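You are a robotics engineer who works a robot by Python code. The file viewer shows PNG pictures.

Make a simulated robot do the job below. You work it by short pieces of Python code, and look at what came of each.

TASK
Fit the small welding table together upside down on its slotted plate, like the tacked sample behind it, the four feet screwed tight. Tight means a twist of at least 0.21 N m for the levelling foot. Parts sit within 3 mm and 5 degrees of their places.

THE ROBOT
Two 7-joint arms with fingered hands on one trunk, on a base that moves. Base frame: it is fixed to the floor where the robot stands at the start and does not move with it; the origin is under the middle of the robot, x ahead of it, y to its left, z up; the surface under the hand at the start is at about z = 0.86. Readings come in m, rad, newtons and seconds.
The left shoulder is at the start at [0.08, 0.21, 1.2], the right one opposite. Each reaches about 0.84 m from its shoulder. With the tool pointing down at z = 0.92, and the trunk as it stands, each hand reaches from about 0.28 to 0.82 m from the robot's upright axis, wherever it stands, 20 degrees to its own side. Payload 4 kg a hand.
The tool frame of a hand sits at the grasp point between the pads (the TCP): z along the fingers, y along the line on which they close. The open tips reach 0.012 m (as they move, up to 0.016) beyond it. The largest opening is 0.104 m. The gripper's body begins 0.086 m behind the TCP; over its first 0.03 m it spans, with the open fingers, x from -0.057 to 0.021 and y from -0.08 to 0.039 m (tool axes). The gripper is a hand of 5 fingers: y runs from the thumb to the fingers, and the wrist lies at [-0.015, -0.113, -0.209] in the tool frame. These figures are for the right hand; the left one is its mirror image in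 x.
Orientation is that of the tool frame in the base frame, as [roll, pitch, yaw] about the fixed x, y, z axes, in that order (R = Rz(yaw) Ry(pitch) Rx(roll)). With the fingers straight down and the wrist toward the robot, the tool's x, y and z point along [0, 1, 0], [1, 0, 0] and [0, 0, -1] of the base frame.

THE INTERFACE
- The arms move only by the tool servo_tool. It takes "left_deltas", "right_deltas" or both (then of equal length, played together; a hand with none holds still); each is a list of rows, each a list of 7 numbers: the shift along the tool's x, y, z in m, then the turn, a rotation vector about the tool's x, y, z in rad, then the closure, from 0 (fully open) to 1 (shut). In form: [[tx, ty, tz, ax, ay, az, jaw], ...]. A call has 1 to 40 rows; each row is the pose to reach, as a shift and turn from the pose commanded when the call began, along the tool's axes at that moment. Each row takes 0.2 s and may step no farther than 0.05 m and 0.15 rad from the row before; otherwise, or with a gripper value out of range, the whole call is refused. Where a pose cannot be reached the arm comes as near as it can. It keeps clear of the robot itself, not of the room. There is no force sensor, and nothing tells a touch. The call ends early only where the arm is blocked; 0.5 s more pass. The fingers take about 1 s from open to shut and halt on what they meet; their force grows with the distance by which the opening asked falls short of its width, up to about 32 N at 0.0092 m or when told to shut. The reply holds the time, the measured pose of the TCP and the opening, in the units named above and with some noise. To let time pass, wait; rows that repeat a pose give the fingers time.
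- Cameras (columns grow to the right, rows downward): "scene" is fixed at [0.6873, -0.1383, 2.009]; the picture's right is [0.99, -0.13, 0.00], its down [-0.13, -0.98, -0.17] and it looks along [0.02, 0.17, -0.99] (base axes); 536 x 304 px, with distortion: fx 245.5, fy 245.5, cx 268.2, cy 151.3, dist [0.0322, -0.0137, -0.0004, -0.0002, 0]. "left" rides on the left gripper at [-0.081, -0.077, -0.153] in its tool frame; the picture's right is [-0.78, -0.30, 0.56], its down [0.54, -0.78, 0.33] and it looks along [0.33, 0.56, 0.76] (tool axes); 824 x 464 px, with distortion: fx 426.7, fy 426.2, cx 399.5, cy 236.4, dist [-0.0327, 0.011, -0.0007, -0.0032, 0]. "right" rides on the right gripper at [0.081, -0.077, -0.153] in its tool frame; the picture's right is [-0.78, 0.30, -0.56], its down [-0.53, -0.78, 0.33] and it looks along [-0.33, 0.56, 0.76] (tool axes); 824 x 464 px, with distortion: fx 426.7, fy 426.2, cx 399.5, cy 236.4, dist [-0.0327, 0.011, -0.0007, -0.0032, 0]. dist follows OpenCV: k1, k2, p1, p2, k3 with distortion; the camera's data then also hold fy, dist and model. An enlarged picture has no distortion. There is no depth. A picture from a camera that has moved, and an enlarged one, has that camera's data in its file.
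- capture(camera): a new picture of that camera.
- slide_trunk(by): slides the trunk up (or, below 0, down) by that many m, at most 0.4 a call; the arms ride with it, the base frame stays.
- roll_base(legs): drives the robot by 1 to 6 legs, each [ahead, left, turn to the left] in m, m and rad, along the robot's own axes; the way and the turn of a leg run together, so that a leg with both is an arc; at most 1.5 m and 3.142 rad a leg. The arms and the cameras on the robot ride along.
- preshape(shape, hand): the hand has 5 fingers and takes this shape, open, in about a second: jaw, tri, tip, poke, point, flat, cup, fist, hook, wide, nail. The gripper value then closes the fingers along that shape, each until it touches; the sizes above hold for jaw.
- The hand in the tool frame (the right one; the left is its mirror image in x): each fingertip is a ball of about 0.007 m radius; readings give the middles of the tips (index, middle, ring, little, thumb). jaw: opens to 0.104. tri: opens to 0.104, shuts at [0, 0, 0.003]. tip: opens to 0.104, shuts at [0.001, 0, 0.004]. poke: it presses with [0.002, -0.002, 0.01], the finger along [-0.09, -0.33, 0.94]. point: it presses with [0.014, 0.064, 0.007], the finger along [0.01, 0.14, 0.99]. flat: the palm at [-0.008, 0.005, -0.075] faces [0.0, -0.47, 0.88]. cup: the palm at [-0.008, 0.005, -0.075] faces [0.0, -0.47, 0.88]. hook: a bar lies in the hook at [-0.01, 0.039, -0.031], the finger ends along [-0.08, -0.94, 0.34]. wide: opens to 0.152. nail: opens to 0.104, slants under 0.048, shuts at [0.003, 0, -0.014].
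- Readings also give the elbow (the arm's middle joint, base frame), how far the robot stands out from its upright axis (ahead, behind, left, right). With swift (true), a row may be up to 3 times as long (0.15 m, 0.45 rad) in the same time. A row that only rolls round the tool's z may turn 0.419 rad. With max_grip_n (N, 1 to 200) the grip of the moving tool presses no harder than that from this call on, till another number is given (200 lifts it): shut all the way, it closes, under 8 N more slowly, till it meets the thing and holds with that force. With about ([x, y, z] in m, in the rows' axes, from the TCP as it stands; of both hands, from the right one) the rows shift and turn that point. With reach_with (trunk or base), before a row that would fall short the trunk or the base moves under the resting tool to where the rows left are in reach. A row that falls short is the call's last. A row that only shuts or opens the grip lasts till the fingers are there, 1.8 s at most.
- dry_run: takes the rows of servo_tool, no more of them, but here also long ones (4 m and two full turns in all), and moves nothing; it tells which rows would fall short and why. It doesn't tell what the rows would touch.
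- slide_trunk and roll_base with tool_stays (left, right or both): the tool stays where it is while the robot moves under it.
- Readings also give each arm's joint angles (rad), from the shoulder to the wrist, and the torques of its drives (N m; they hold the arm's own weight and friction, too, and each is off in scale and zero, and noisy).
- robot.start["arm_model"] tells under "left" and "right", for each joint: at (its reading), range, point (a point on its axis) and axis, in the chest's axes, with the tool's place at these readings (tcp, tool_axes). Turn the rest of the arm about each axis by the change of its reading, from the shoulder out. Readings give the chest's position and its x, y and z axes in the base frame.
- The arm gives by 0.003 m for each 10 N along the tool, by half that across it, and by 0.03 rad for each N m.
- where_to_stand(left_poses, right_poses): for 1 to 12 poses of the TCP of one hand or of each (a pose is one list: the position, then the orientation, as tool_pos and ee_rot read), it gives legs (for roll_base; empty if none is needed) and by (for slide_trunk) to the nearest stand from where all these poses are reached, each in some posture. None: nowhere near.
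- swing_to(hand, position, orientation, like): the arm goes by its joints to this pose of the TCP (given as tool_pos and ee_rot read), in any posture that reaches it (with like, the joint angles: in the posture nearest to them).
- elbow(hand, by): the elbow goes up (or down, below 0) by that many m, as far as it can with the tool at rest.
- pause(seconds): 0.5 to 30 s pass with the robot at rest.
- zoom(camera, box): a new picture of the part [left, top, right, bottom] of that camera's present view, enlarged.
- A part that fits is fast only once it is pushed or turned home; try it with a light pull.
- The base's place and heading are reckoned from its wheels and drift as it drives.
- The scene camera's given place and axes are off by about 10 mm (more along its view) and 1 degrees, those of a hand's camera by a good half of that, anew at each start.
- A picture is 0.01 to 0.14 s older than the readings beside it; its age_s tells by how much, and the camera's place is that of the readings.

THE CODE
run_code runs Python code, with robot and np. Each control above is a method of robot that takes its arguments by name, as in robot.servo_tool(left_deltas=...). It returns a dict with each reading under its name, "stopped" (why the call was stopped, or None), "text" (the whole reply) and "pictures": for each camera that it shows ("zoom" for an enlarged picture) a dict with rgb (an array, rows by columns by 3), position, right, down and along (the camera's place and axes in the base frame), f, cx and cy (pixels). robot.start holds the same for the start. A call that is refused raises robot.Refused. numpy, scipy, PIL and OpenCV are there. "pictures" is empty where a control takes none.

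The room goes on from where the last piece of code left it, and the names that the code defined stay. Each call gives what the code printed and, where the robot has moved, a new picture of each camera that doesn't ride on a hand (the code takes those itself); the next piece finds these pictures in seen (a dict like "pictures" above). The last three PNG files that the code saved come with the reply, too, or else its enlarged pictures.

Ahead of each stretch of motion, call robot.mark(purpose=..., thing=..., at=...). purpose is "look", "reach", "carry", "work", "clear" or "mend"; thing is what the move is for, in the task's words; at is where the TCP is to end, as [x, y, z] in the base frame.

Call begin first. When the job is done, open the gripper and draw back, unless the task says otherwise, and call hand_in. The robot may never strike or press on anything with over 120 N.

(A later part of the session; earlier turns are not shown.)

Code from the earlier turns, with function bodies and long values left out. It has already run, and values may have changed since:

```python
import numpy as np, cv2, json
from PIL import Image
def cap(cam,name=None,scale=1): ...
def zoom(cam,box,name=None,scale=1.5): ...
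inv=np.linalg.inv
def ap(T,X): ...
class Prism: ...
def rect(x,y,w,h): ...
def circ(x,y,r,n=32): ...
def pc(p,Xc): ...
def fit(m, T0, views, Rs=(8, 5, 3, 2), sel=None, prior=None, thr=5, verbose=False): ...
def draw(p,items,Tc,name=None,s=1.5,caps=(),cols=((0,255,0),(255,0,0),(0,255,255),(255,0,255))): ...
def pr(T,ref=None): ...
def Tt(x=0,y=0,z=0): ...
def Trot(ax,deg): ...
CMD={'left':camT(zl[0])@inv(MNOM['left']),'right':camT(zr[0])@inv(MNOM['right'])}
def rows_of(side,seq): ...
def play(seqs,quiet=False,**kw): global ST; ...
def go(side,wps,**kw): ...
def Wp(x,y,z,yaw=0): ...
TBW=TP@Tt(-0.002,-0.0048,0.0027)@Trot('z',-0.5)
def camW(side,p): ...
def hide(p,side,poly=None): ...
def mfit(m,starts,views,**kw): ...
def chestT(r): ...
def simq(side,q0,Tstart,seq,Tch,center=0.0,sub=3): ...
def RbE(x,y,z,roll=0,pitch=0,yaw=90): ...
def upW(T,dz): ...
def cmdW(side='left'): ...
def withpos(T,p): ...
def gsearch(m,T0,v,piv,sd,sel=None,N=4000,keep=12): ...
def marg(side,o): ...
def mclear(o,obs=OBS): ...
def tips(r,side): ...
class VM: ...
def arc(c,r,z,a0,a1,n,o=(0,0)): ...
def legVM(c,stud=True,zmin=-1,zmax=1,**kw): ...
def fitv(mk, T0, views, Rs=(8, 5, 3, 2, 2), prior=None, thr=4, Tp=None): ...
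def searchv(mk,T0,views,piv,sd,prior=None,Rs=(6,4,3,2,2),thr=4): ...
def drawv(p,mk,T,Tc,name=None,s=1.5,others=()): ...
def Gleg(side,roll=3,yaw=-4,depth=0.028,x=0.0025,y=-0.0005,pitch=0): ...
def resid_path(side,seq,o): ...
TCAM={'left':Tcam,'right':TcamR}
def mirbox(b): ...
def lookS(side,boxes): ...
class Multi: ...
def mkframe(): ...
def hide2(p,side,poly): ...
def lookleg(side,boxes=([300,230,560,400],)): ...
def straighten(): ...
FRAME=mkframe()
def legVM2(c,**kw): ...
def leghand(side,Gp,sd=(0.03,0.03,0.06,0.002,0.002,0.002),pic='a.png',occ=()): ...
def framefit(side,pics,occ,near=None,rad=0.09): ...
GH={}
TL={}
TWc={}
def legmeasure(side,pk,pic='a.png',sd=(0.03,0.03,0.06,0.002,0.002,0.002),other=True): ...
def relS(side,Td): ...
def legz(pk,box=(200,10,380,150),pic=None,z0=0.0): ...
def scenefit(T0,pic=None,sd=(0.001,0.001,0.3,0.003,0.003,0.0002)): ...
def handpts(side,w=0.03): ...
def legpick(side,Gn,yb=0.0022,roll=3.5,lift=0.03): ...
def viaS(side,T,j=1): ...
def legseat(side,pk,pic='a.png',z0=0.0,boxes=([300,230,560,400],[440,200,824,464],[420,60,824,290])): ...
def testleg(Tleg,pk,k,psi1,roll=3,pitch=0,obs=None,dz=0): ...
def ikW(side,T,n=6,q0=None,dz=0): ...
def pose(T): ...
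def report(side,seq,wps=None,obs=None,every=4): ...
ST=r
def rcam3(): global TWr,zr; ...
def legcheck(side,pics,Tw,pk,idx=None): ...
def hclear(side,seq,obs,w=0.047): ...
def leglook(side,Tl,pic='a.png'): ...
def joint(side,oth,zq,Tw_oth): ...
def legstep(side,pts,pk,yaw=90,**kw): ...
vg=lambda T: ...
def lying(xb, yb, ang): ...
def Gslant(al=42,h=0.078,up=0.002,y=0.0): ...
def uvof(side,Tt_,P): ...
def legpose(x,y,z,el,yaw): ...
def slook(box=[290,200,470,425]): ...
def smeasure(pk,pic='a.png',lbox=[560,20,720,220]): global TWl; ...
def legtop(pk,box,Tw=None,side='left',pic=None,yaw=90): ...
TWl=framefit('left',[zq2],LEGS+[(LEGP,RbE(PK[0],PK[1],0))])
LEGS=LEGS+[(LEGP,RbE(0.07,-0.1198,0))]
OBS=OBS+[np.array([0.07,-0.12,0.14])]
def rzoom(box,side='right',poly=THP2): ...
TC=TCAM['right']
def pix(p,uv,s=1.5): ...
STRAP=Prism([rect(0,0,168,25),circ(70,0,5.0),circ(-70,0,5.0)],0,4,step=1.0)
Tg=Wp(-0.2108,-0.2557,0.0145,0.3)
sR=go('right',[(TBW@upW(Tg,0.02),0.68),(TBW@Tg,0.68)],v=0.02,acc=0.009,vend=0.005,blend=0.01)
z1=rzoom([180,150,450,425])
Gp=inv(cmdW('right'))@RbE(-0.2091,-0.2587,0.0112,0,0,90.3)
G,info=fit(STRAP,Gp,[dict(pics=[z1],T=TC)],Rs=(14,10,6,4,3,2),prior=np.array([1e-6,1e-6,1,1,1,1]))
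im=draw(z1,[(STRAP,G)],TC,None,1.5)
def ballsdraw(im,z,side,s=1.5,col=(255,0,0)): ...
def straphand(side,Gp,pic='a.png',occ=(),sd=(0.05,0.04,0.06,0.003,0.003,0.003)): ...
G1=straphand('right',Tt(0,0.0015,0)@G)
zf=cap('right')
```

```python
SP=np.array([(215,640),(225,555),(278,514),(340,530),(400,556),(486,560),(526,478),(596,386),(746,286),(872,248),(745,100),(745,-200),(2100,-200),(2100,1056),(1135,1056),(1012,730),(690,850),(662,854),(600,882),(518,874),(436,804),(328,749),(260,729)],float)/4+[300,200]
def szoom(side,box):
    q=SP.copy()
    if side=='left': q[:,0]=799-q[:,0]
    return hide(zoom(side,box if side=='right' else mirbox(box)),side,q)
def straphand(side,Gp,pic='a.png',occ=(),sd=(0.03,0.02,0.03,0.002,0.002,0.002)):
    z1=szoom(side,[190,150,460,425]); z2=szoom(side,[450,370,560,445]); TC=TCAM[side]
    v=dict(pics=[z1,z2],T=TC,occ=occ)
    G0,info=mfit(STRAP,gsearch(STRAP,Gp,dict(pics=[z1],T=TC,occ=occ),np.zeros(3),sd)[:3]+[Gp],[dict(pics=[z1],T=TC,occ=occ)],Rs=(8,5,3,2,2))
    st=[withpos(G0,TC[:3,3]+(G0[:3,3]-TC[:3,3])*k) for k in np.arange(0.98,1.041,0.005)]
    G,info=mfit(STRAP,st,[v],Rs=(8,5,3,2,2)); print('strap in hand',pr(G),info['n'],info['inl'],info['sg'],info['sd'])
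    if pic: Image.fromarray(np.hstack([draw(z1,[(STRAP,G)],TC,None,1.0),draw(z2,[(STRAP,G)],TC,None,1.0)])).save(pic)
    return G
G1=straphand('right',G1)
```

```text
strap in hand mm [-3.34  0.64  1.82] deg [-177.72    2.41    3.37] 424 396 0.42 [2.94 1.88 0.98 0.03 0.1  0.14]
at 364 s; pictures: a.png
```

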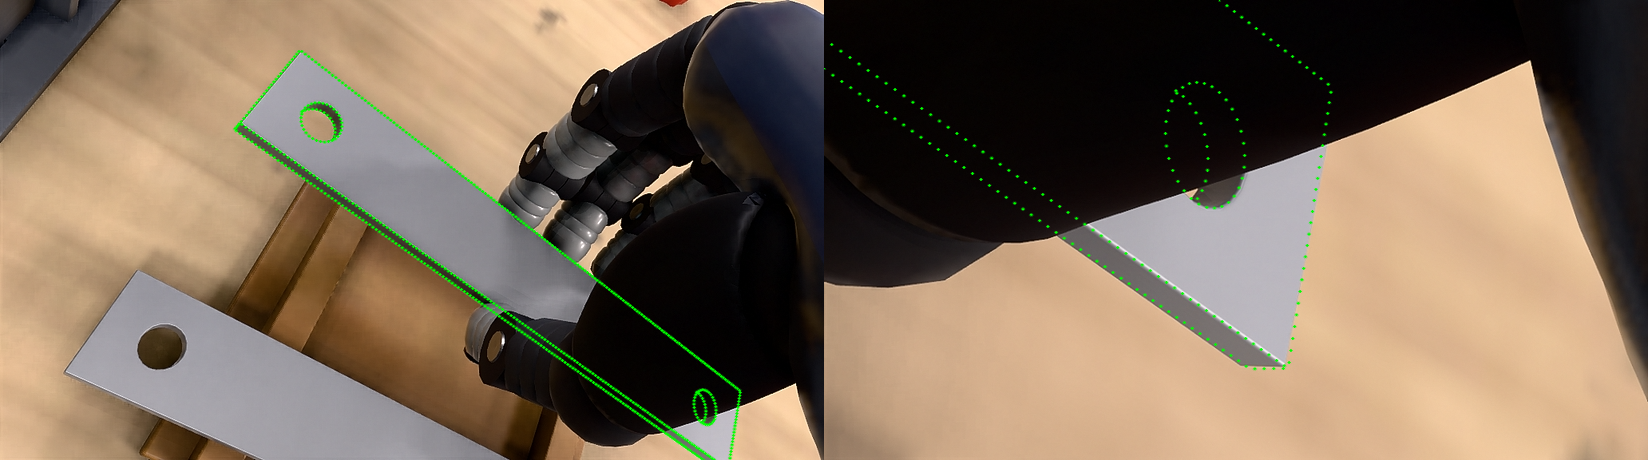

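```python
GH['right']=G1; Tch=chestT(ST)
def SW(x,y,z,yaw=180): return RbE(x,y,z,0,0,yaw)
wR=[viaS('right',SW(-0.17,-0.26,0.15,105)),viaS('right',SW(-0.06,-0.14,0.19,145)),viaS('right',SW(-0.005,0.06,0.18,178)),viaS('right',SW(0,0.12,0.156,180))]
sR=go('right',wR,v=0.032,acc=0.01,blend=0.05,vend=0.007)
oR=report('right',sR,wR,obs=OBS,every=2); print(hclear('right',sR,OBS,w=0.03))
def strapclear(seq,G,obs):
    P=np.array([[x,y,0] for x in np.linspace(-0.084,0.084,13) for y in(-0.0125,0.0125)]); out=[]
    for T,j in seq:
        Q=ap(inv(TBW)@T@G,P); out.append(min(np.sqrt(np.maximum(np.linalg.norm(Q[:,:2]-b[:2],axis=1)-0.017,0)**2+np.maximum(Q[:,2]-(0.155 if b[0]<-0.1 else 0.147),0)**2).min() for b in obs))
    return np.round(out,3)
print(strapclear(sR,G1,OBS))
```

```text
right rows 22 (np.float64(0.0), 10, 0, np.float64(0.0)) res 348.9 clr 0.182
   0 [-0.21 -0.26  0.05] [-0.45 -0.61  0.41  1.72  0.25 -0.52 -0.  ] elbow [-0.61 -0.28  0.36]
   2 [-0.2  -0.26  0.09] [-0.59 -0.65  0.53  1.83  0.37 -0.61 -0.09] elbow [-0.6  -0.31  0.36]
   4 [-0.17 -0.25  0.14] [-0.79 -0.67  0.72  1.95  0.53 -0.75 -0.23] elbow [-0.58 -0.34  0.37]
   6 [-0.14 -0.22  0.16] [-1.07 -0.6   0.97  1.94  0.7  -0.91 -0.41] elbow [-0.53 -0.36  0.35]
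   8 [-0.1  -0.18  0.18] [-1.47 -0.51  1.31  1.83  0.82 -1.07 -0.6 ] elbow [-0.47 -0.36  0.33]
   10 [-0.07 -0.13  0.19] [-1.87 -0.59  1.6   1.69  0.97 -1.11 -0.7 ] elbow [-0.4  -0.37  0.34]
   12 [-0.05 -0.08  0.19] [-1.87 -0.69  1.61  1.61  1.07 -1.05 -0.7 ] elbow [-0.4  -0.39  0.36]
   14 [-0.03 -0.02  0.19] [-1.87 -0.75  1.59  1.56  1.15 -1.   -0.72] elbow [-0.39 -0.41  0.37]
   16 [-0.01  0.04  0.18] [-1.87 -0.79  1.58  1.52  1.21 -0.98 -0.76] elbow [-0.39 -0.42  0.38]
   18 [-0.01  0.09  0.17] [-1.87 -0.78  1.57  1.49  1.18 -0.94 -0.74] elbow [-0.39 -0.41  0.38]
   20 [-0.    0.12  0.16] [-1.87 -0.74  1.57  1.48  1.13 -0.91 -0.71] elbow [-0.39 -0.41  0.37]
   21 [-0.    0.12  0.16] [-1.87 -0.73  1.57  1.47  1.12 -0.91 -0.7 ] elbow [-0.39 -0.4   0.37]
every row is in reach

[0.046 0.057 0.077 0.104 0.099 0.087 0.069 0.043 0.021 0.019 0.024 0.023 0.022 0.037 0.062 0.069 0.047 0.02  0.008 0.009 0.017 0.013]
[0.06  0.059 0.058 0.058 0.053 0.043 0.031 0.026 0.027 0.033 0.04  0.041 0.044 0.046 0.063 0.079 0.057 0.035 0.021 0.014 0.01  0.009]
at 364 s; pictures: scene
```

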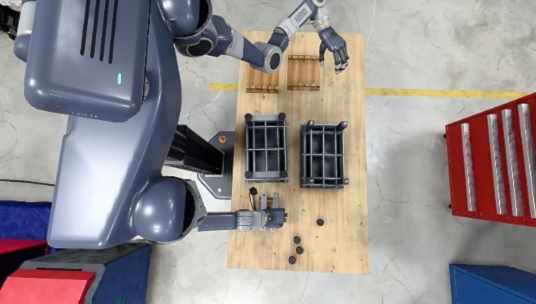

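```python
for T in (SW(0,0.12,0.14)@inv(G1),SW(0,-0.12,0.14)@inv(G1)):
    s=ikW('right',T,n=8); print([(round(m,2),np.round(q,2).tolist(),np.round(e,2).tolist()) for m,q,e in s[:3]])
wR=[viaS('right',SW(-0.16,-0.265,0.10,98)),viaS('right',SW(-0.03,-0.25,0.175,125)),viaS('right',SW(0.0,-0.1,0.19,165)),viaS('right',SW(0.0,0.06,0.185,180)),viaS('right',SW(0,0.12,0.156,180))]
sR=go('right',wR,v=0.032,acc=0.01,blend=0.05,vend=0.007)
oR=report('right',sR,wR,obs=OBS,every=2); print(hclear('right',sR,OBS,w=0.03)); print(strapclear(sR,G1,OBS))
```

```text
[(np.float64(0.68), [-0.02, 1.04, -1.5, 0.72, -1.33, 0.81, 1.94], [-0.18, -0.22, 0.44]), (np.float64(0.68), [-0.16, 0.81, -0.72, 0.72, 1.14, -1.06, -1.23], [-0.23, -0.18, 0.38]), (np.float64(0.68), [-0.16, 0.81, -0.72, 0.72, 1.14, -1.06, -1.23], [-0.23, -0.18, 0.38])]
[(np.float64(0.95), [0.66, 1.0, -1.6, 0.99, -1.33, 1.06, 1.62], [-0.25, -0.38, 0.43]), (np.float64(0.93), [0.66, 0.98, -1.56, 0.99, -1.36, 1.08, 1.62], [-0.25, -0.37, 0.43]), (np.float64(0.91), [0.66, 0.97, -1.54, 0.99, -1.39, 1.09, 1.63], [-0.25, -0.37, 0.42])]
right rows 24 (np.float64(0.0), 9, 0, np.float64(0.0)) res 348.9 clr 0.182
   0 [-0.21 -0.26  0.05] [-0.46 -0.6   0.41  1.72  0.25 -0.52 -0.  ] elbow [-0.6  -0.28  0.36]
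   2 [-0.18 -0.26  0.08] [-0.61 -0.6   0.55  1.78  0.36 -0.61 -0.11] elbow [-0.59 -0.3   0.35]
   4 [-0.14 -0.26  0.12] [-0.87 -0.53  0.85  1.8   0.56 -0.78 -0.33] elbow [-0.55 -0.32  0.34]
   6 [-0.08 -0.25  0.15] [-1.29 -0.41  1.35  1.72  0.72 -1.01 -0.6 ] elbow [-0.49 -0.32  0.32]
   8 [-0.04 -0.24  0.17] [-1.75 -0.55  1.68  1.6   0.91 -1.06 -0.66] elbow [-0.42 -0.36  0.34]
   10 [-0.02 -0.19  0.18] [-1.87 -0.68  1.71  1.51  1.1  -1.06 -0.78] elbow [-0.4  -0.39  0.36]
   12 [-0.01 -0.14  0.19] [-1.87 -0.82  1.64  1.46  1.29 -1.03 -0.88] elbow [-0.39 -0.42  0.39]
   14 [-0.   -0.08  0.19] [-1.87 -0.88  1.59  1.44  1.4  -1.02 -0.95] elbow [-0.38 -0.43  0.4 ]
   16 [-0.   -0.02  0.19] [-1.87 -0.88  1.57  1.46  1.37 -0.99 -0.89] elbow [-0.38 -0.43  0.4 ]
   18 [-0.    0.04  0.19] [-1.87 -0.86  1.56  1.49  1.31 -0.97 -0.83] elbow [-0.38 -0.43  0.4 ]
   20 [-0.    0.09  0.17] [-1.87 -0.8   1.55  1.49  1.22 -0.93 -0.75] elbow [-0.39 -0.42  0.39]
   22 [-0.    0.12  0.16] [-1.87 -0.75  1.56  1.48  1.14 -0.91 -0.71] elbow [-0.39 -0.41  0.37]
   23 [-0.    0.12  0.16] [-1.87 -0.74  1.56  1.47  1.12 -0.91 -0.7 ] elbow [-0.39 -0.41  0.37]
every row is in reach

[0.046 0.056 0.075 0.097 0.088 0.081 0.082 0.08  0.074 0.062 0.047 0.039 0.027 0.03  0.027 0.032 0.055 0.073 0.043 0.021 0.01  0.009 0.017 0.013]
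[0.06  0.06  0.062 0.065 0.068 0.059 0.047 0.04  0.036 0.033 0.034 0.036 0.039 0.041 0.042 0.048 0.071 0.086 0.062 0.039 0.023 0.015 0.011 0.009]
at 364 s; pictures: scene
```

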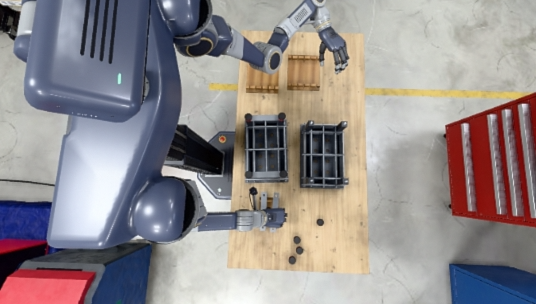

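```python
d=robot.dry_run(right_deltas=rows_of('right',sR)); print(d['text'][:900]); print([k for k in d.keys()])
for c in (0.05,0.15,0.3):
    o=simq('right',ST['right_joint angles'],CMD['right'],sR,chestT(ST),center=c); print(c,marg('right',o),resid_path('right',sR,o),np.round(o[-1][0],2),np.round(o[-1][1][3],2),mclear(o,OBS))
    print([np.round(q[:3],2).tolist() for q,P in o[::2]])
```

```text
every row is in reach
right fingertips at the last pose, as now bent (base frame): [[0.957, 0.113, 1.022], [0.974, 0.11, 1.023], [0.99, 0.107, 1.027], [1.003, 0.102, 1.04], [0.958, 0.076, 1.022]]
['stopped', 'text', 'every row is in reach', 'right fingertips at the last pose, as now bent (base frame)', 'pictures']
0.05 (np.float64(0.0), 9, 0, np.float64(0.0)) 348.9 [-1.87 -0.73  1.57  1.47  1.12 -0.91 -0.7 ] [-0.39 -0.4   0.37] 0.182
[[-0.45, -0.6, 0.41], [-0.57, -0.58, 0.54], [-0.78, -0.48, 0.83], [-1.11, -0.15, 1.4], [-1.77, -0.5, 1.74], [-1.87, -0.7, 1.69], [-1.87, -0.83, 1.63], [-1.87, -0.87, 1.6], [-1.87, -0.87, 1.58], [-1.87, -0.84, 1.58], [-1.87, -0.79, 1.57], [-1.87, -0.74, 1.57]]
0.15 (np.float64(0.36), 13, 5, np.float64(0.74)) 0.0 [-0.35  0.75 -0.18  0.77  0.76 -1.23 -1.29] [-0.26 -0.14  0.36] 0.159
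[[-0.43, -0.6, 0.41], [-0.51, -0.56, 0.52], [-0.63, -0.41, 0.76], [-0.67, -0.03, 1.07], [-0.42, 0.28, 0.95], [-0.31, 0.37, 0.74], [-0.25, 0.44, 0.54], [-0.23, 0.51, 0.35], [-0.25, 0.55, 0.19], [-0.29, 0.63, 0.04], [-0.33, 0.7, -0.07], [-0.35, 0.74, -0.15]]
0.3 (np.float64(0.42), 13, 5, np.float64(0.74)) 0.0 [-0.17  0.8  -0.66  0.77  1.07 -1.12 -1.2 ] [-0.23 -0.18  0.37] 0.163
[[-0.4, -0.59, 0.4], [-0.42, -0.54, 0.49], [-0.47, -0.36, 0.68], [-0.45, -0.02, 0.86], [-0.26, 0.23, 0.74], [-0.14, 0.33, 0.5], [-0.05, 0.4, 0.25], [0.02, 0.49, -0.03], [0.04, 0.56, -0.29], [0.0, 0.67, -0.5], [-0.09, 0.76, -0.62], [-0.16, 0.8, -0.65]]
at 364 s; pictures: scene
```

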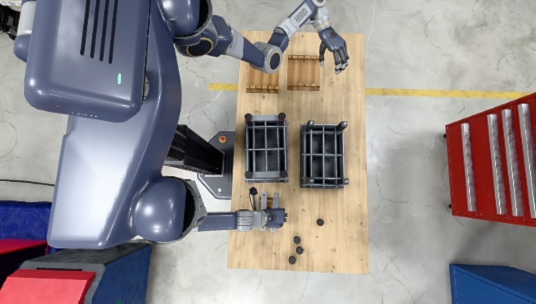

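```python
robot.mark(purpose='carry',thing='strap',at=[float(x) for x in viaS('right',SW(0,0.12,0.13))[0][:3,3]])
r=play({'right':sR}); print(tips(ST,'right'))
pR=cap('right','b.png',1.5); zq=zoom('left',[450,110,750,270],'c.png')
G2=straphand('right',G1)
```

```text
t 370.9 right rows 24 err mm [-1.24 -0.07 -0.2 ] deg [ 0.05 -0.28  0.15] open 0.02 elbowW [-0.272 -0.121  0.353] q [-0.457, 0.721, 0.079, 0.824, 0.593, -1.286, -1.34] chest 1.4597
[[6.0, 16.9, 4.1], [-9.5, 16.4, 2.7], [-26.3, 14.3, -0.6], [-42.1, 14.6, -11.9], [0.7, -18.1, 2.5]]
strap in hand mm [-3.54  0.37  2.45] deg [-178.65    6.49    3.28] 446 385 0.31 [1.93 1.1  0.55 0.03 0.06 0.09]
at 371 s; pictures: scene, b.png, c.png, a.png
```

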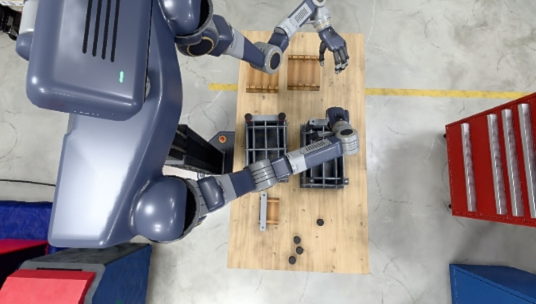

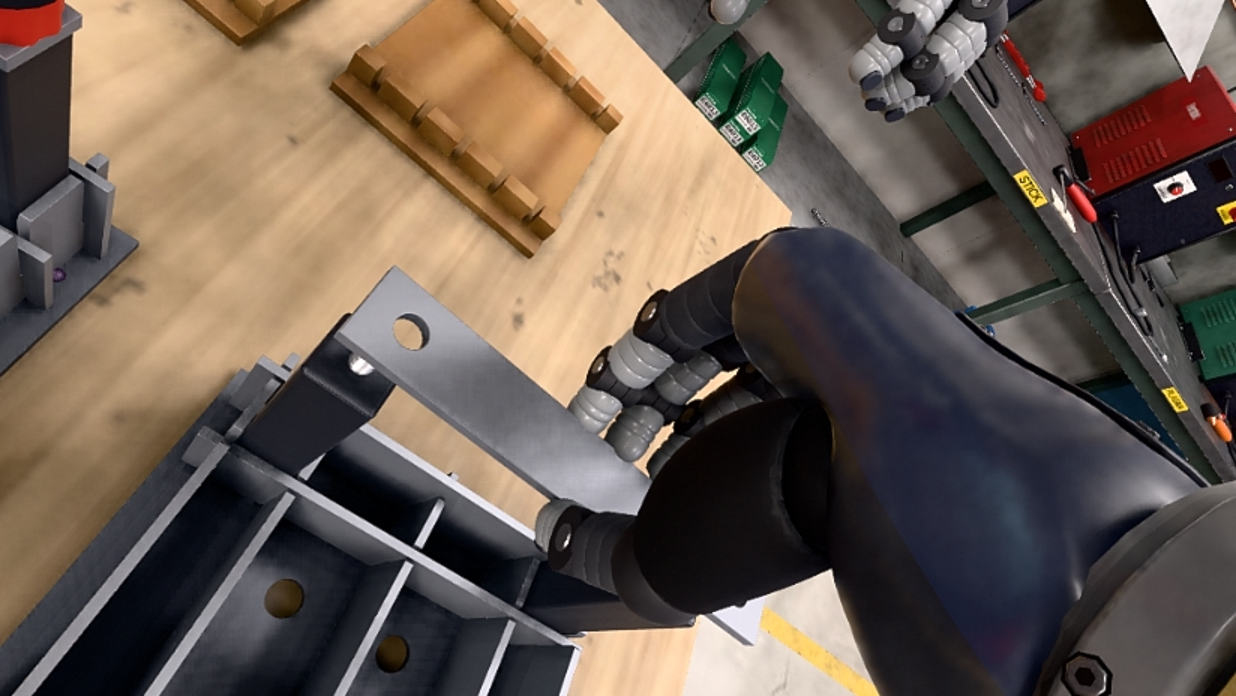

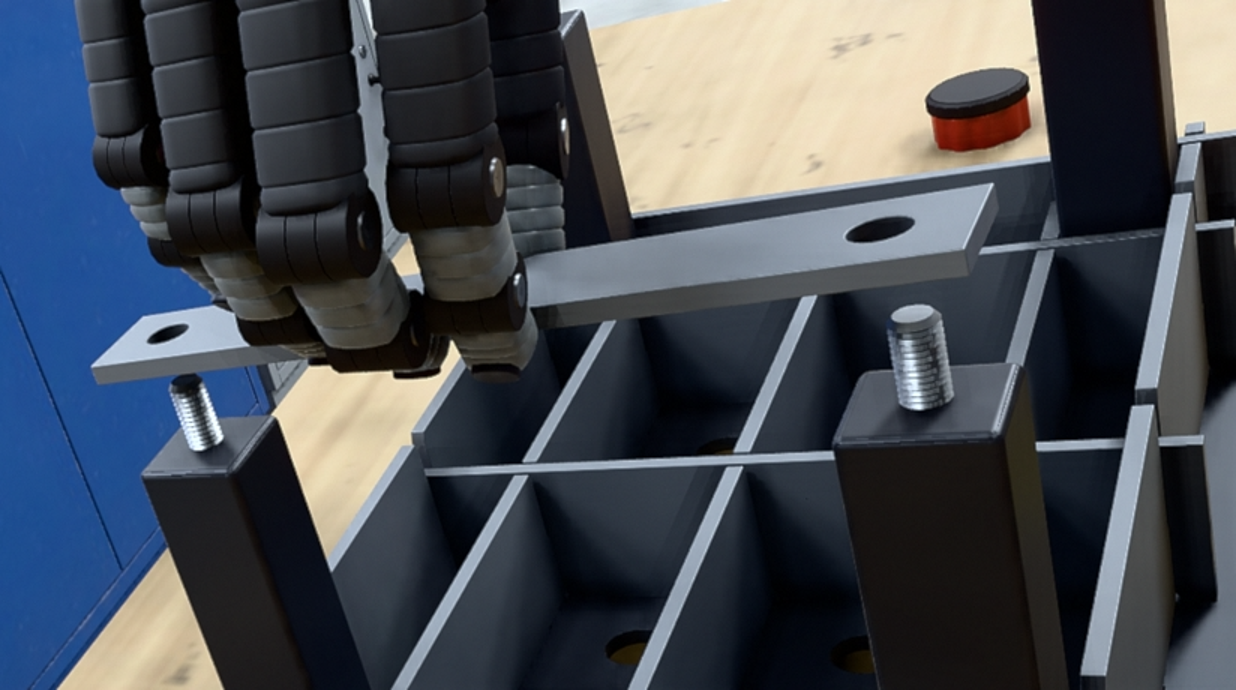

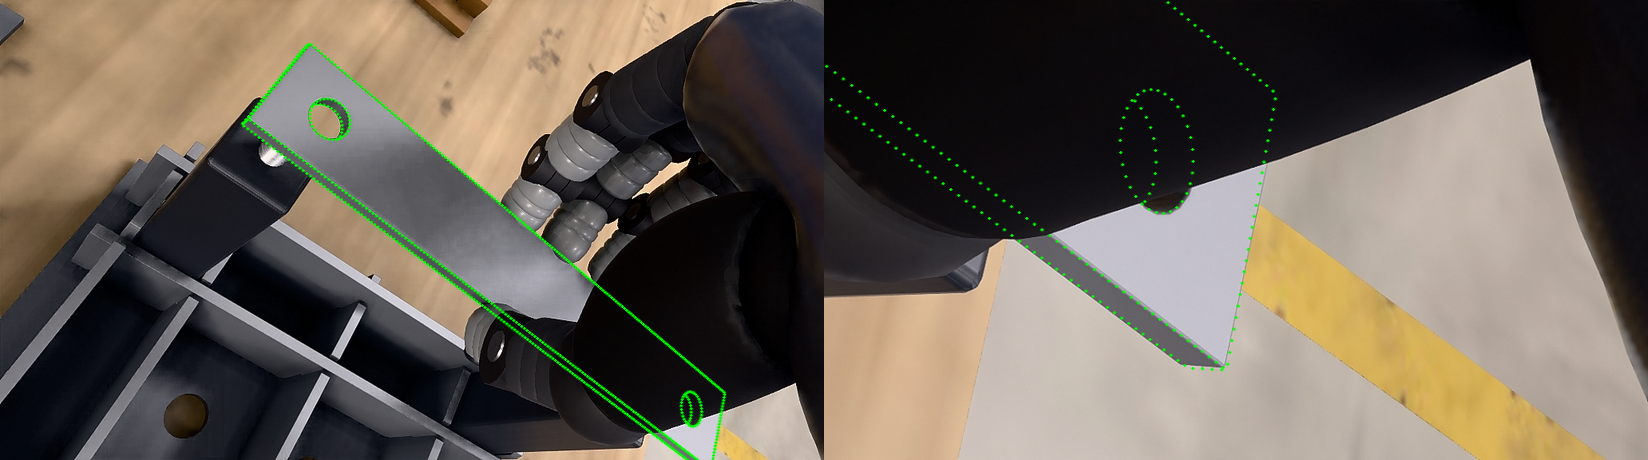

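```python
def lcam(occ=(),boxes=([490,110,790,380],),poly=None):
    global TWl
    zs=[zoom('left',b) for b in boxes]
    if poly is not None: zs=[hide(z,'left',poly) for z in zs]
    TWl=framefit('left',zs,LEGS+list(occ)); return zs
HP=np.array([[455,0],[600,0],[600,215],[455,215]],float)
def strapmeasure(y0,lbox,hp,pic='a.png'):
    TC=TCAM['right']; G=GH['right']
    z1=szoom('right',[190,150,460,425]); z2=szoom('right',[450,370,560,445]); z3=szoom('right',[0,230,420,464]); Tc=camW('right',z1)
    Tw=framefit('right',[z3],[(STRAP,Tc@inv(TC)@G)]+LEGS,np.array([-0.02,y0]),0.16); TWc['right']=Tw
    lcam([(STRAP,Tw@inv(TC)@G)],poly=hp)
    zq=hide(zoom('left',lbox),'left',hp); T0=Tw@inv(TC)@G; print('own',pr(T0))
    vs=[dict(pics=[z1,z2],T=Tw),dict(pics=[zq],T=TWl)]
    st=[withpos(T0,Tw[:3,3]+(T0[:3,3]-Tw[:3,3])*k) for k in np.arange(0.98,1.021,0.005)]
    T,info=mfit(STRAP,st,vs,Rs=(10,8,5,3,2,2)); print('joint',pr(T),info['n'],info['inl'],info['sg'],info['sd'])
    TL['right']=T; GH['right']=TC@inv(Tw)@T; print('in hand',pr(GH['right'])); print('holes',np.round(ap(T,[[0.07,0,0],[-0.07,0,0]])*1e3,1).tolist())
    Image.fromarray(np.hstack([draw(z1,[(STRAP,T),(FRAME,np.eye(4))]+LEGS,Tw,None,1.0),draw(zq,[(STRAP,T),(FRAME,np.eye(4))]+LEGS,TWl,None,1.0)])).save(pic)
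    return T,z1,z2,z3,zq
GH['right']=G2
HP=np.array([[455,0],[590,0],[590,150],[582,205],[520,205],[485,175],[455,150]],float)
T,z1,z2,z3,zq=strapmeasure(0.12,[450,110,750,270],HP)
def studfit(pk,views,pic=None):
    T0=RbE(pk[0],pk[1],0,0,0,90)
    T,info=fitv(legVM2,T0,views,Rs=(10,6,4,3,2,2),prior=np.array([1e-2,1e-2,5e-3,1e-4,1e-4,1e-4]),Tp=T0)
    print('leg',pr(T),info['n'],info['inl'],info['sg'],'stud top',np.round(ap(T,[0,0,0.147])*1e3,2)); return T
zq2=hide(zoom('left',[470,170,760,340]),'left',HP)
oc=[(FRAME,np.eye(4)),(STRAP,T)]
TA=studfit([0.07,0.12],[dict(pics=[zq,zq2],T=TWl,occ=oc),dict(pics=[z1],T=TWc['right'],occ=oc)])
TB=studfit([-0.07,0.12],[dict(pics=[zq,zq2],T=TWl,occ=oc),dict(pics=[z1],T=TWc['right'],occ=oc)])
a=draw(zq,[(legVM2((inv(Tx)@TWl)[:3,3]),Tx) for Tx in (TA,TB)],TWl,None,1.0); b=draw(z1,[(legVM2((inv(Tx)@TWc['right'])[:3,3]),Tx) for Tx in (TA,TB)],TWc['right'],None,1.0)
Image.fromarray(np.hstack([a,b])).save('b.png')
```

```text
frame mm [ 0.68  3.1  -0.14] deg [-0.14  0.09  0.75] 1187 1046 0.36 [0.79 0.25 0.14 0.02 0.03 0.08]
frame mm [ 1.62  4.04 -0.77] deg [ 0.4  -0.1   0.52] 3159 2797 0.39 [0.17 0.19 0.08 0.01 0.04 0.03]
own mm [  2.39 116.12 156.9 ] deg [ -1.07  -3.58 179.28]
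joint mm [  2.51 117.09 155.45] deg [ -2.17  -2.59 178.76] 862 692 0.6 [1.19 0.19 0.2  0.02 0.02 0.01]
in hand mm [-3.62  1.27  3.94] deg [-179.73    5.49    3.75]
holes [[-67.4, 118.6, 158.6], [72.4, 115.6, 152.3]]
leg mm [ 69.97 119.96  -0.69] deg [ 0.13 -0.26 91.64] 520 443 0.39 stud top [ 70.32 119.3  146.3 ]
leg mm [-70.06 120.27  -0.07] deg [ 0.05 -0.26 89.13] 669 582 0.45 stud top [-69.94 119.59 146.93]
at 371 s; pictures: a.png, b.png
```

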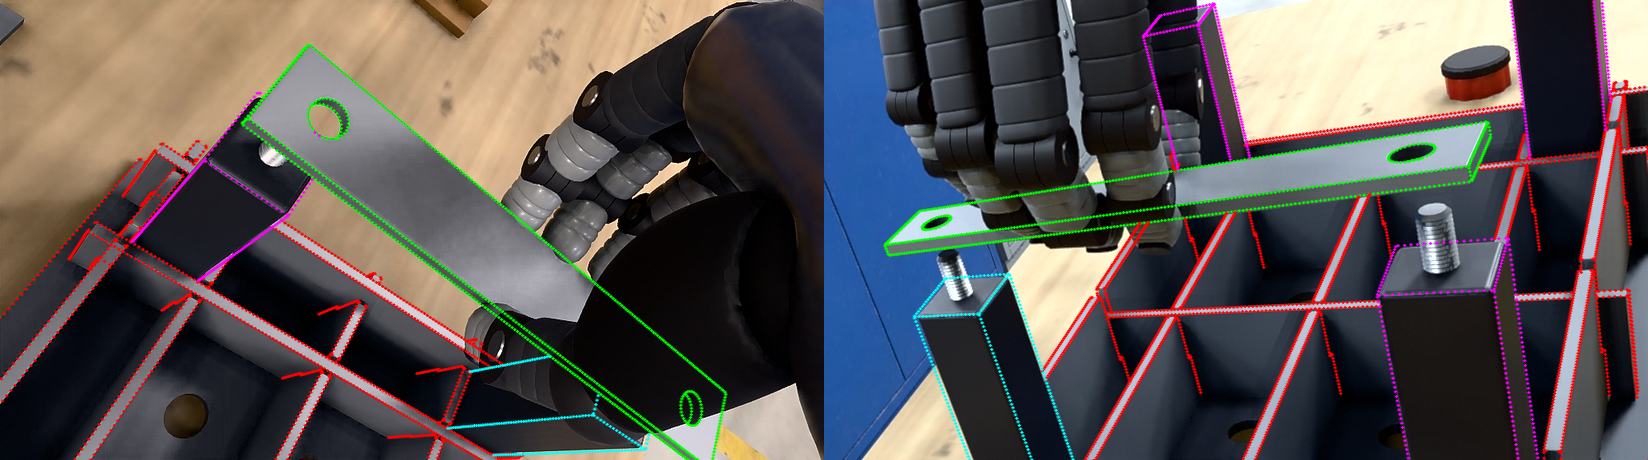

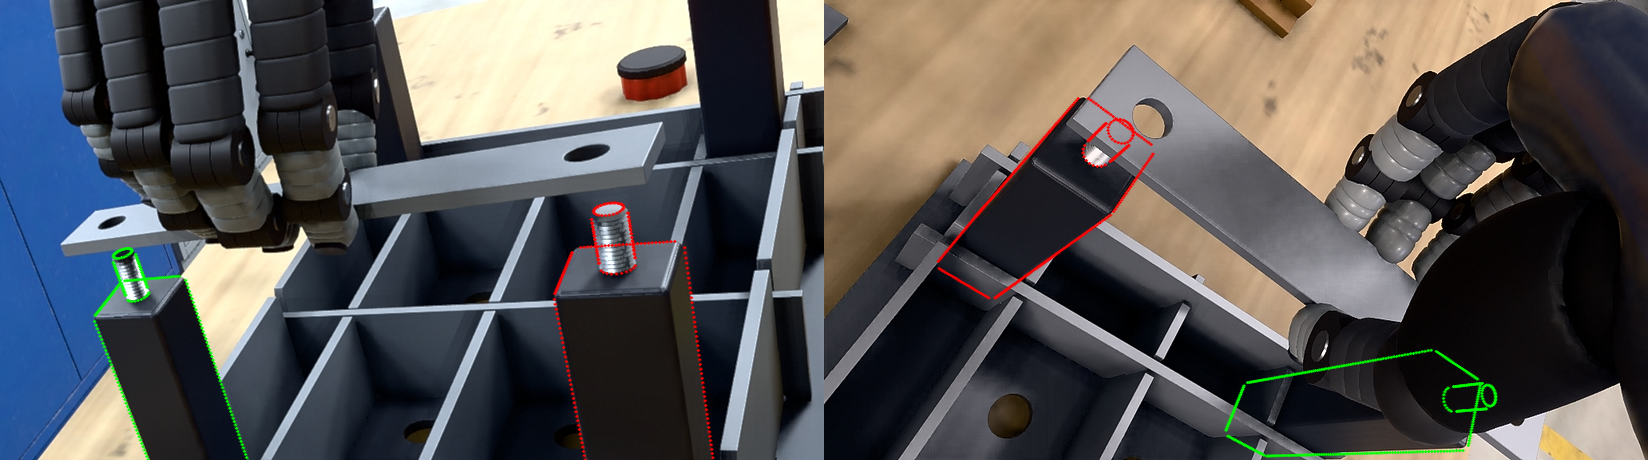

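```python
Td=RbE(0.0002,0.1195,0.1505,0,0,179.9)
sR=go('right',[(relS('right',Td),1)],v=0.004,w=0.03,acc=0.003); print(len(sR))
r=play({'right':sR})
HP=np.array([[455,0],[590,0],[590,150],[582,212],[520,212],[485,185],[455,150]],float)
T,z1,z2,z3,zq=strapmeasure(0.12,[450,110,750,270],HP)
zoom('left',[640,150,720,215],'b.png',1); zoom('right',[230,180,320,260],'c.png',1);
```

```text
4
t 372.0 right rows 4 err mm [-0.6  -0.71 -1.75] deg [ 0.07 -0.   -0.08] open 0.0196 elbowW [-0.275 -0.123  0.353] q [-0.473, 0.71, 0.052, 0.84, 0.559, -1.269, -1.339] chest 1.4597
frame mm [ 0.35  1.6  -1.43] deg [-0.26  0.03  1.01] 1184 1079 0.34 [0.71 0.28 0.12 0.02 0.03 0.07]
frame mm [ 1.8   4.02 -0.82] deg [ 0.4  -0.09  0.53] 3100 2741 0.39 [0.15 0.19 0.08 0.01 0.04 0.03]
own mm [ -0.21 119.18 150.34] deg [ -0.01  -0.51 180.  ]
joint mm [  0.26 119.45 150.13] deg [   0.43   -1.96 -179.47] 845 705 0.47 [0.93 0.15 0.15 0.01 0.01 0.01]
in hand mm [-4.08  1.51  4.2 ] deg [-179.32    6.93    3.23]
holes [[-69.7, 118.8, 152.5], [70.2, 120.1, 147.7]]
at 372 s; pictures: scene, a.png, b.png, c.png
```

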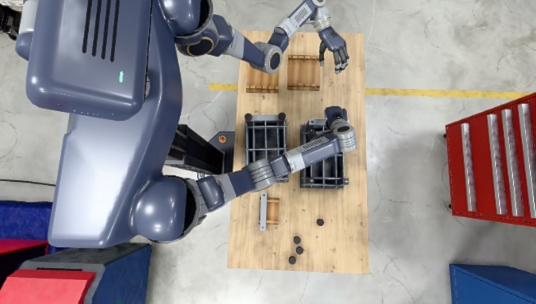

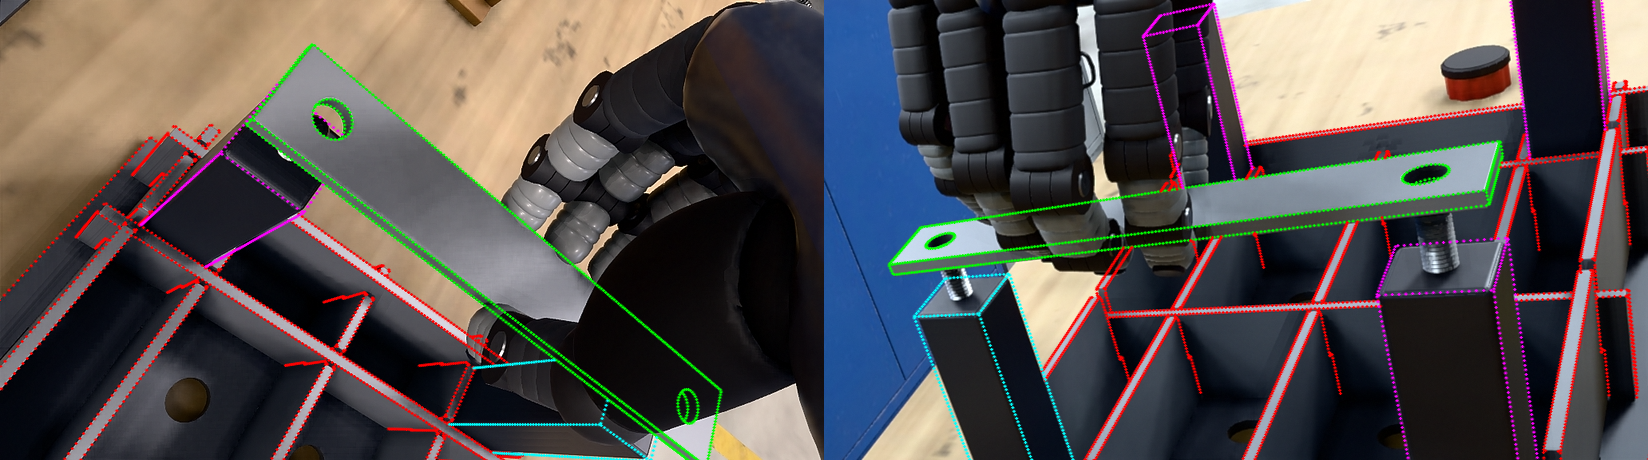

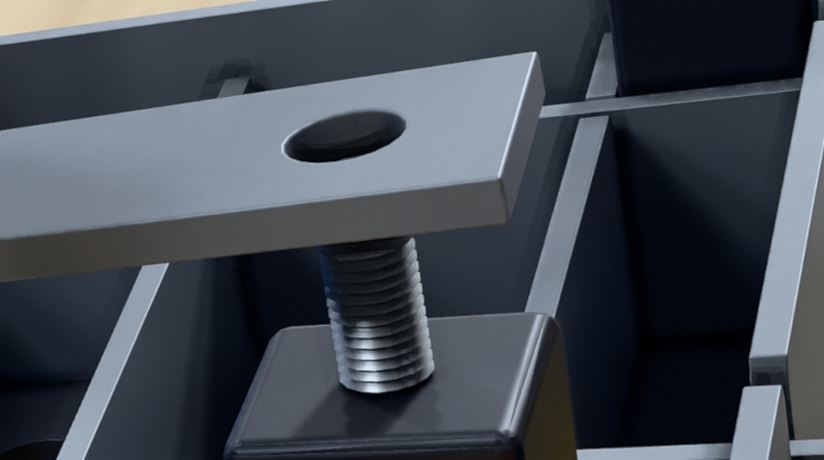

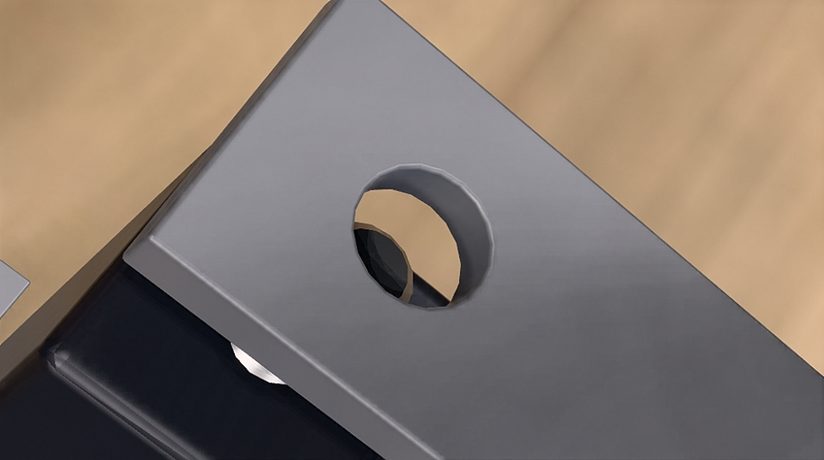

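```python
s=[(relS('right',RbE(0.0002,0.1195,z,0,p,180.2)),1) for z,p in ((0.1485,-1.2),(0.1455,-0.5),(0.1415,0),(0.139,0))]
r=play({'right':s})
HP=np.array([[455,0],[595,0],[595,150],[586,222],[520,222],[485,195],[455,150]],float)
T,z1,z2,z3,zq=strapmeasure(0.12,[450,110,750,270],HP)
```

```text
t 373.1 right rows 4 err mm [-1.86 -1.62 -0.07] deg [-0.27 -0.26  0.18] open 0.0193 elbowW [-0.284 -0.123  0.347] q [-0.476, 0.674, 0.056, 0.852, 0.565, -1.211, -1.368] chest 1.4597
frame mm [ 1.61  2.59 -1.52] deg [0.   0.02 0.81] 1095 977 0.37 [0.8  0.36 0.15 0.02 0.03 0.07]
frame mm [ 1.65  4.04 -0.66] deg [ 0.39 -0.1   0.52] 3115 2758 0.39 [0.13 0.19 0.08 0.01 0.04 0.03]
own mm [  0.81 119.35 139.02] deg [  -0.02    0.17 -179.83]
joint mm [  0.81 119.38 139.01] deg [   0.02    0.09 -179.79] 810 672 0.45 [0.91 0.14 0.14 0.01 0.01 0.01]
in hand mm [-4.09  1.54  4.21] deg [-179.29    7.02    3.18]
holes [[-69.2, 119.1, 138.9], [70.8, 119.6, 139.1]]
at 373 s; pictures: scene, a.png
```

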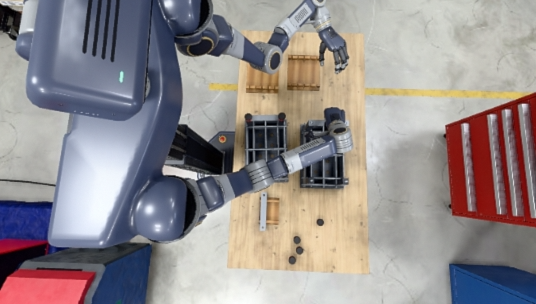

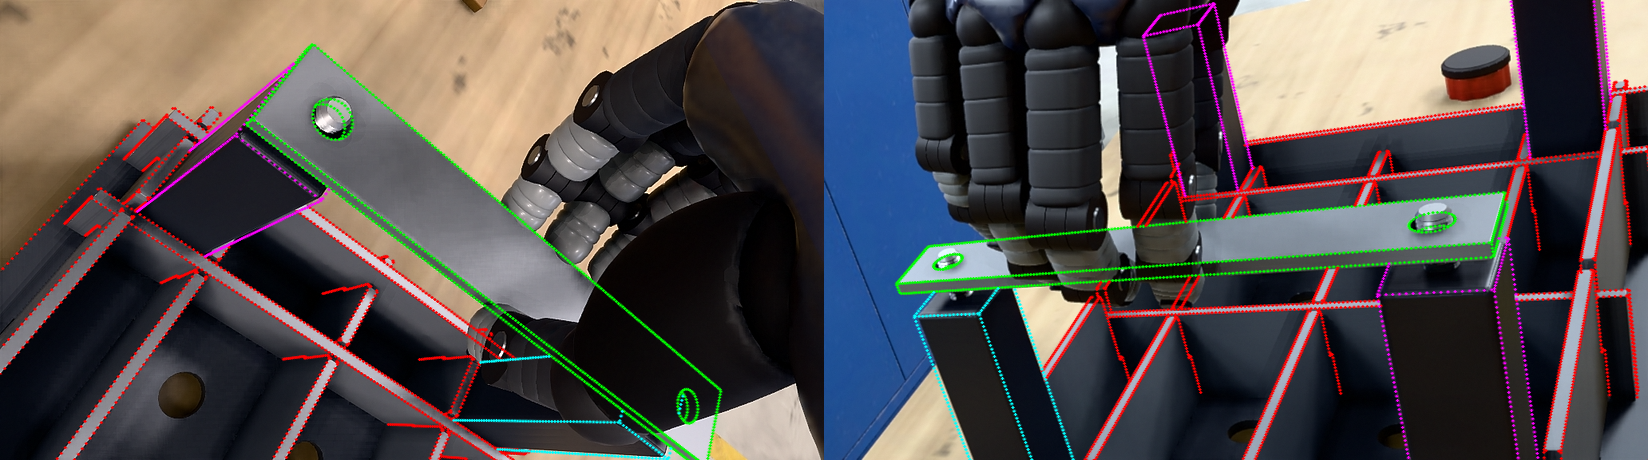

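```python
s=[(relS('right',RbE(0.0003,0.1195,z,0,0,180.2)),1) for z in (0.135,0.131,0.129)]
Cr=s[-1][0]
r=play({'right':s},quiet=True)
robot.mark(purpose='clear',thing='strap',at=[float(x) for x in upW(Cr,0.05)[:3,3]])
r=play({'right':[(Cr,0.66)]},quiet=True)
zq=hide(zoom('left',[450,130,750,290]),'left',HP)
TS1,info=fit(STRAP,SW(0.0003,0.1195,0.130),[dict(pics=[zq],T=TWl)],Rs=(6,4,3,2),prior=np.array([1e-5,1e-2,1e-2,1e-2,1e-5,1e-2])); print(pr(TS1),info)
draw(zq,[(STRAP,TS1)],TWl,'a.png',1.5)
Tch=chestT(ST)
wR=[(upW(Cr,0.055),0.66),(TBW@Wp(-0.005,-0.08,0.20,70),0.66),(TBW@Wp(-0.07,-0.25,0.175,25),0.66),(TBW@Wp(-0.235,-0.257,0.10,3),0.66),(TBW@Wp(-0.261,-0.256,0.05,0.3),0.66)]
sR=go('right',wR,v=0.045,acc=0.014,blend=0.04,vend=0.009)
print(robot.dry_run(right_deltas=rows_of('right',sR))['text'][:200]); print(hclear('right',sR,OBS,w=0.035))
o=simq('right',ST['right_joint angles'],CMD['right'],sR,chestT(ST),center=0.1); print(marg('right',o),np.round(o[-1][0],2),np.round(o[-1][1][3],2),mclear(o,OBS))
```

```text
mm [  0.38 119.5  130.09] deg [   0.      0.13 -179.5 ] {'n': 438, 'inl': 319, 'sg': np.float64(0.5), 'sd': array([0.02, 0.55, 1.11, 0.03, 0.02, 0.02])}
every row is in reach
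right fingertips at the last pose, as now bent (base frame): [[0.665, -0.227, 0.912], [0.663, -0.245, 0.912], [0.66, -0.261, 0.916], [0.66, -0.276, 0.928], [0.615, -0.224, 0.913]
[0.014 0.014 0.03  0.033 0.068 0.052 0.037 0.032 0.029 0.033 0.033 0.049 0.07  0.082 0.088 0.104 0.096 0.077 0.061 0.053 0.05 ]
(np.float64(0.47), 6, 5, np.float64(0.49)) [ 0.31 -0.66  0.17  1.78  0.63 -0.61 -0.84] [-0.62 -0.14  0.37] 0.175
at 375 s; pictures: scene, a.png
```

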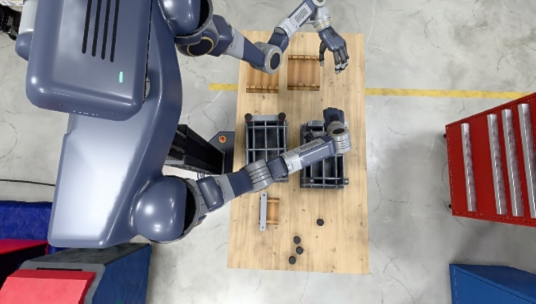

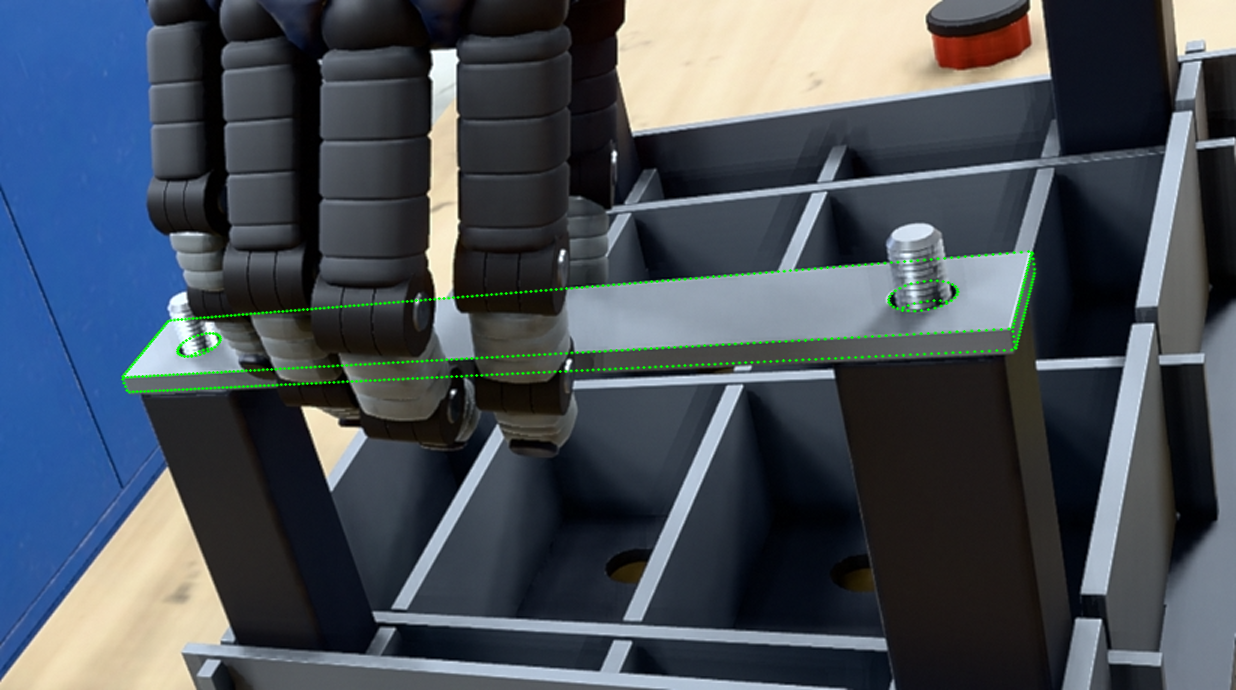

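```python
STRAPS=[(STRAP,TS1)]
robot.mark(purpose='reach',thing='strap',at=[float(x) for x in (TBW@Wp(-0.261,-0.256,0.0145,0.3))[:3,3]])
r=play({'right':sR}); print(tips(ST,'right'))
z1=szoom('right',[150,170,460,464]); z2=szoom('right',[420,370,560,464])
Gp=inv(cmdW('right'))@RbE(-0.2592,-0.259,0.0112,0,0,90.4); v=dict(pics=[z1,z2],T=TC)
st=[Tt(0,0,dz)@g for g in gsearch(STRAP,Gp,dict(pics=[z1],T=TC),np.zeros(3),(1e-4,1e-4,0.02,0.004,0.004,0.002))[:3] for dz in (0,)]+[Gp]
G,info=mfit(STRAP,st,[v],Rs=(10,6,4,3,2),prior=np.array([1e-6,1e-6,1,1,1,1])); print(pr(G),pr(Gp),info); print(pr(cmdW('right')@G))
Image.fromarray(np.hstack([ballsdraw(draw(z1,[(STRAP,G)],TC,None,1.0),z1,'right',1.0),draw(z2,[(STRAP,G)],TC,None,1.0)])).save('a.png')
```

```text
t 380.5 right rows 21 err mm [0.92 3.38 2.5 ] deg [-0.21  0.   -0.17] open 0.0343 elbowW [-0.638 -0.187  0.372] q [0.077, -0.688, 0.23, 1.778, 0.565, -0.52, -0.616] chest 1.4584
[[6.3, 24.2, 3.5], [-12.1, 25.0, 4.0], [-27.7, 24.7, 0.3], [-42.7, 28.0, -12.1], [-0.7, -26.7, 3.2]]
mm [-2.6   1.76 37.66] deg [-180.     -0.      0.19] mm [-3.01  1.78 38.8 ] deg [180.    0.   -0.1] {'n': 398, 'inl': 385, 'sg': np.float64(0.46), 'sd': array([0.  , 0.  , 0.3 , 0.03, 0.04, 0.08])}
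mm [-259.23 -258.59   12.34] deg [ 0.    0.   90.11]
at 381 s; pictures: scene, a.png
```

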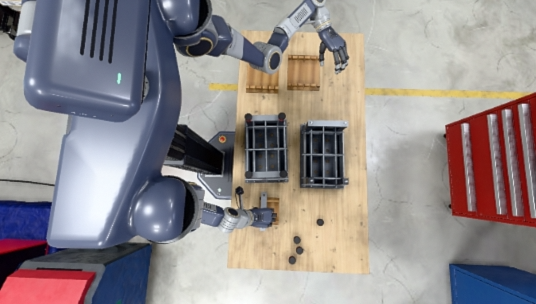

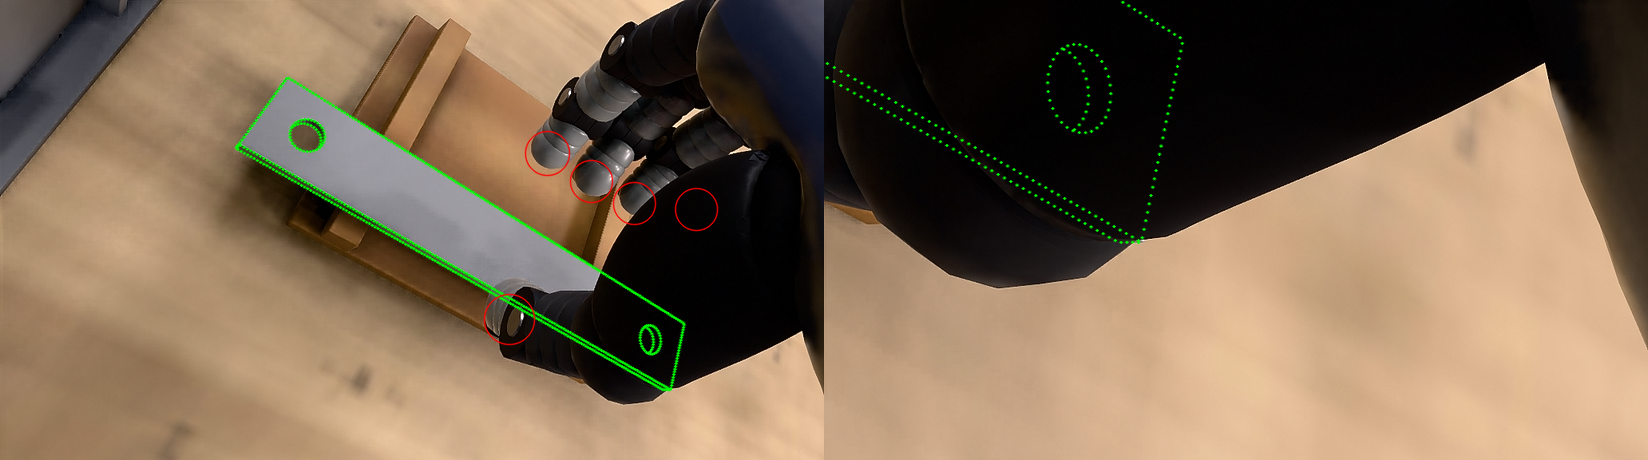

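```python
Tg=Wp(-0.2612,-0.2595,0.0152,0.2)
sR=go('right',[(TBW@Tg,0.68)],v=0.016,acc=0.008,vend=0.005)
r=play({'right':sR})
z1=szoom('right',[190,150,460,425]); z2=szoom('right',[450,370,560,445])
Gp=inv(cmdW('right'))@RbE(-0.2592,-0.2586,0.012,0,0,90.2); v=dict(pics=[z1,z2],T=TC)
G,info=mfit(STRAP,gsearch(STRAP,Gp,dict(pics=[z1],T=TC),np.zeros(3),(1e-4,1e-4,0.01,0.003,0.003,0.002))[:3]+[Gp],[v],Rs=(10,6,4,3,2),prior=np.array([1e-6,1e-6,1,1,1,1])); print(pr(G),pr(Gp),info)
Image.fromarray(np.hstack([ballsdraw(draw(z1,[(STRAP,G)],TC,None,1.0),z1,'right',1.0),draw(z2,[(STRAP,G)],TC,None,1.0)])).save('b.png')
assert abs(G[2,3]-0.0035)<0.002 and abs(G[1,3]-0.001)<0.004 and abs(G[0,3])<0.004
play({'right':[(CMD['right'],1)]},max_grip_n=10,quiet=True); print(tips(ST,'right'))
play({'right':go('right',[(upW(CMD['right'],0.028),1)],v=0.012,acc=0.006)},quiet=True); print(tips(ST,'right'))
G1=straphand('right',Tt(0,0.001,0)@G@Trot('z',-3))
```

```text
t 381.8 right rows 5 err mm [-0.55  1.83  0.8 ] deg [-0.15  0.   -0.16] open 0.0332 elbowW [-0.631 -0.2    0.362] q [0.012, -0.648, 0.251, 1.641, 0.632, -0.428, -0.663] chest 1.4584
mm [0.31 2.51 3.43] deg [-180.      0.01    0.1 ] mm [0.89 2.   3.2 ] deg [180.   0.   0.] {'n': 392, 'inl': 365, 'sg': np.float64(0.56), 'sd': array([0.  , 0.  , 0.24, 0.03, 0.02, 0.03])}
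[[6.2, 17.5, 3.9], [-11.3, 18.0, 3.9], [-28.3, 16.1, 0.9], [-42.3, 14.1, -12.0], [1.4, -18.2, 3.3]]
[[6.2, 17.5, 3.9], [-11.1, 17.6, 3.9], [-27.8, 16.8, 0.4], [-42.3, 14.1, -12.0], [1.4, -18.2, 3.3]]
strap in hand mm [1.28 1.57 2.25] deg [-177.43   -0.05    3.8 ] 414 394 0.45 [3.34 2.46 1.32 0.02 0.12 0.17]
at 384 s; pictures: scene, b.png, a.png
```

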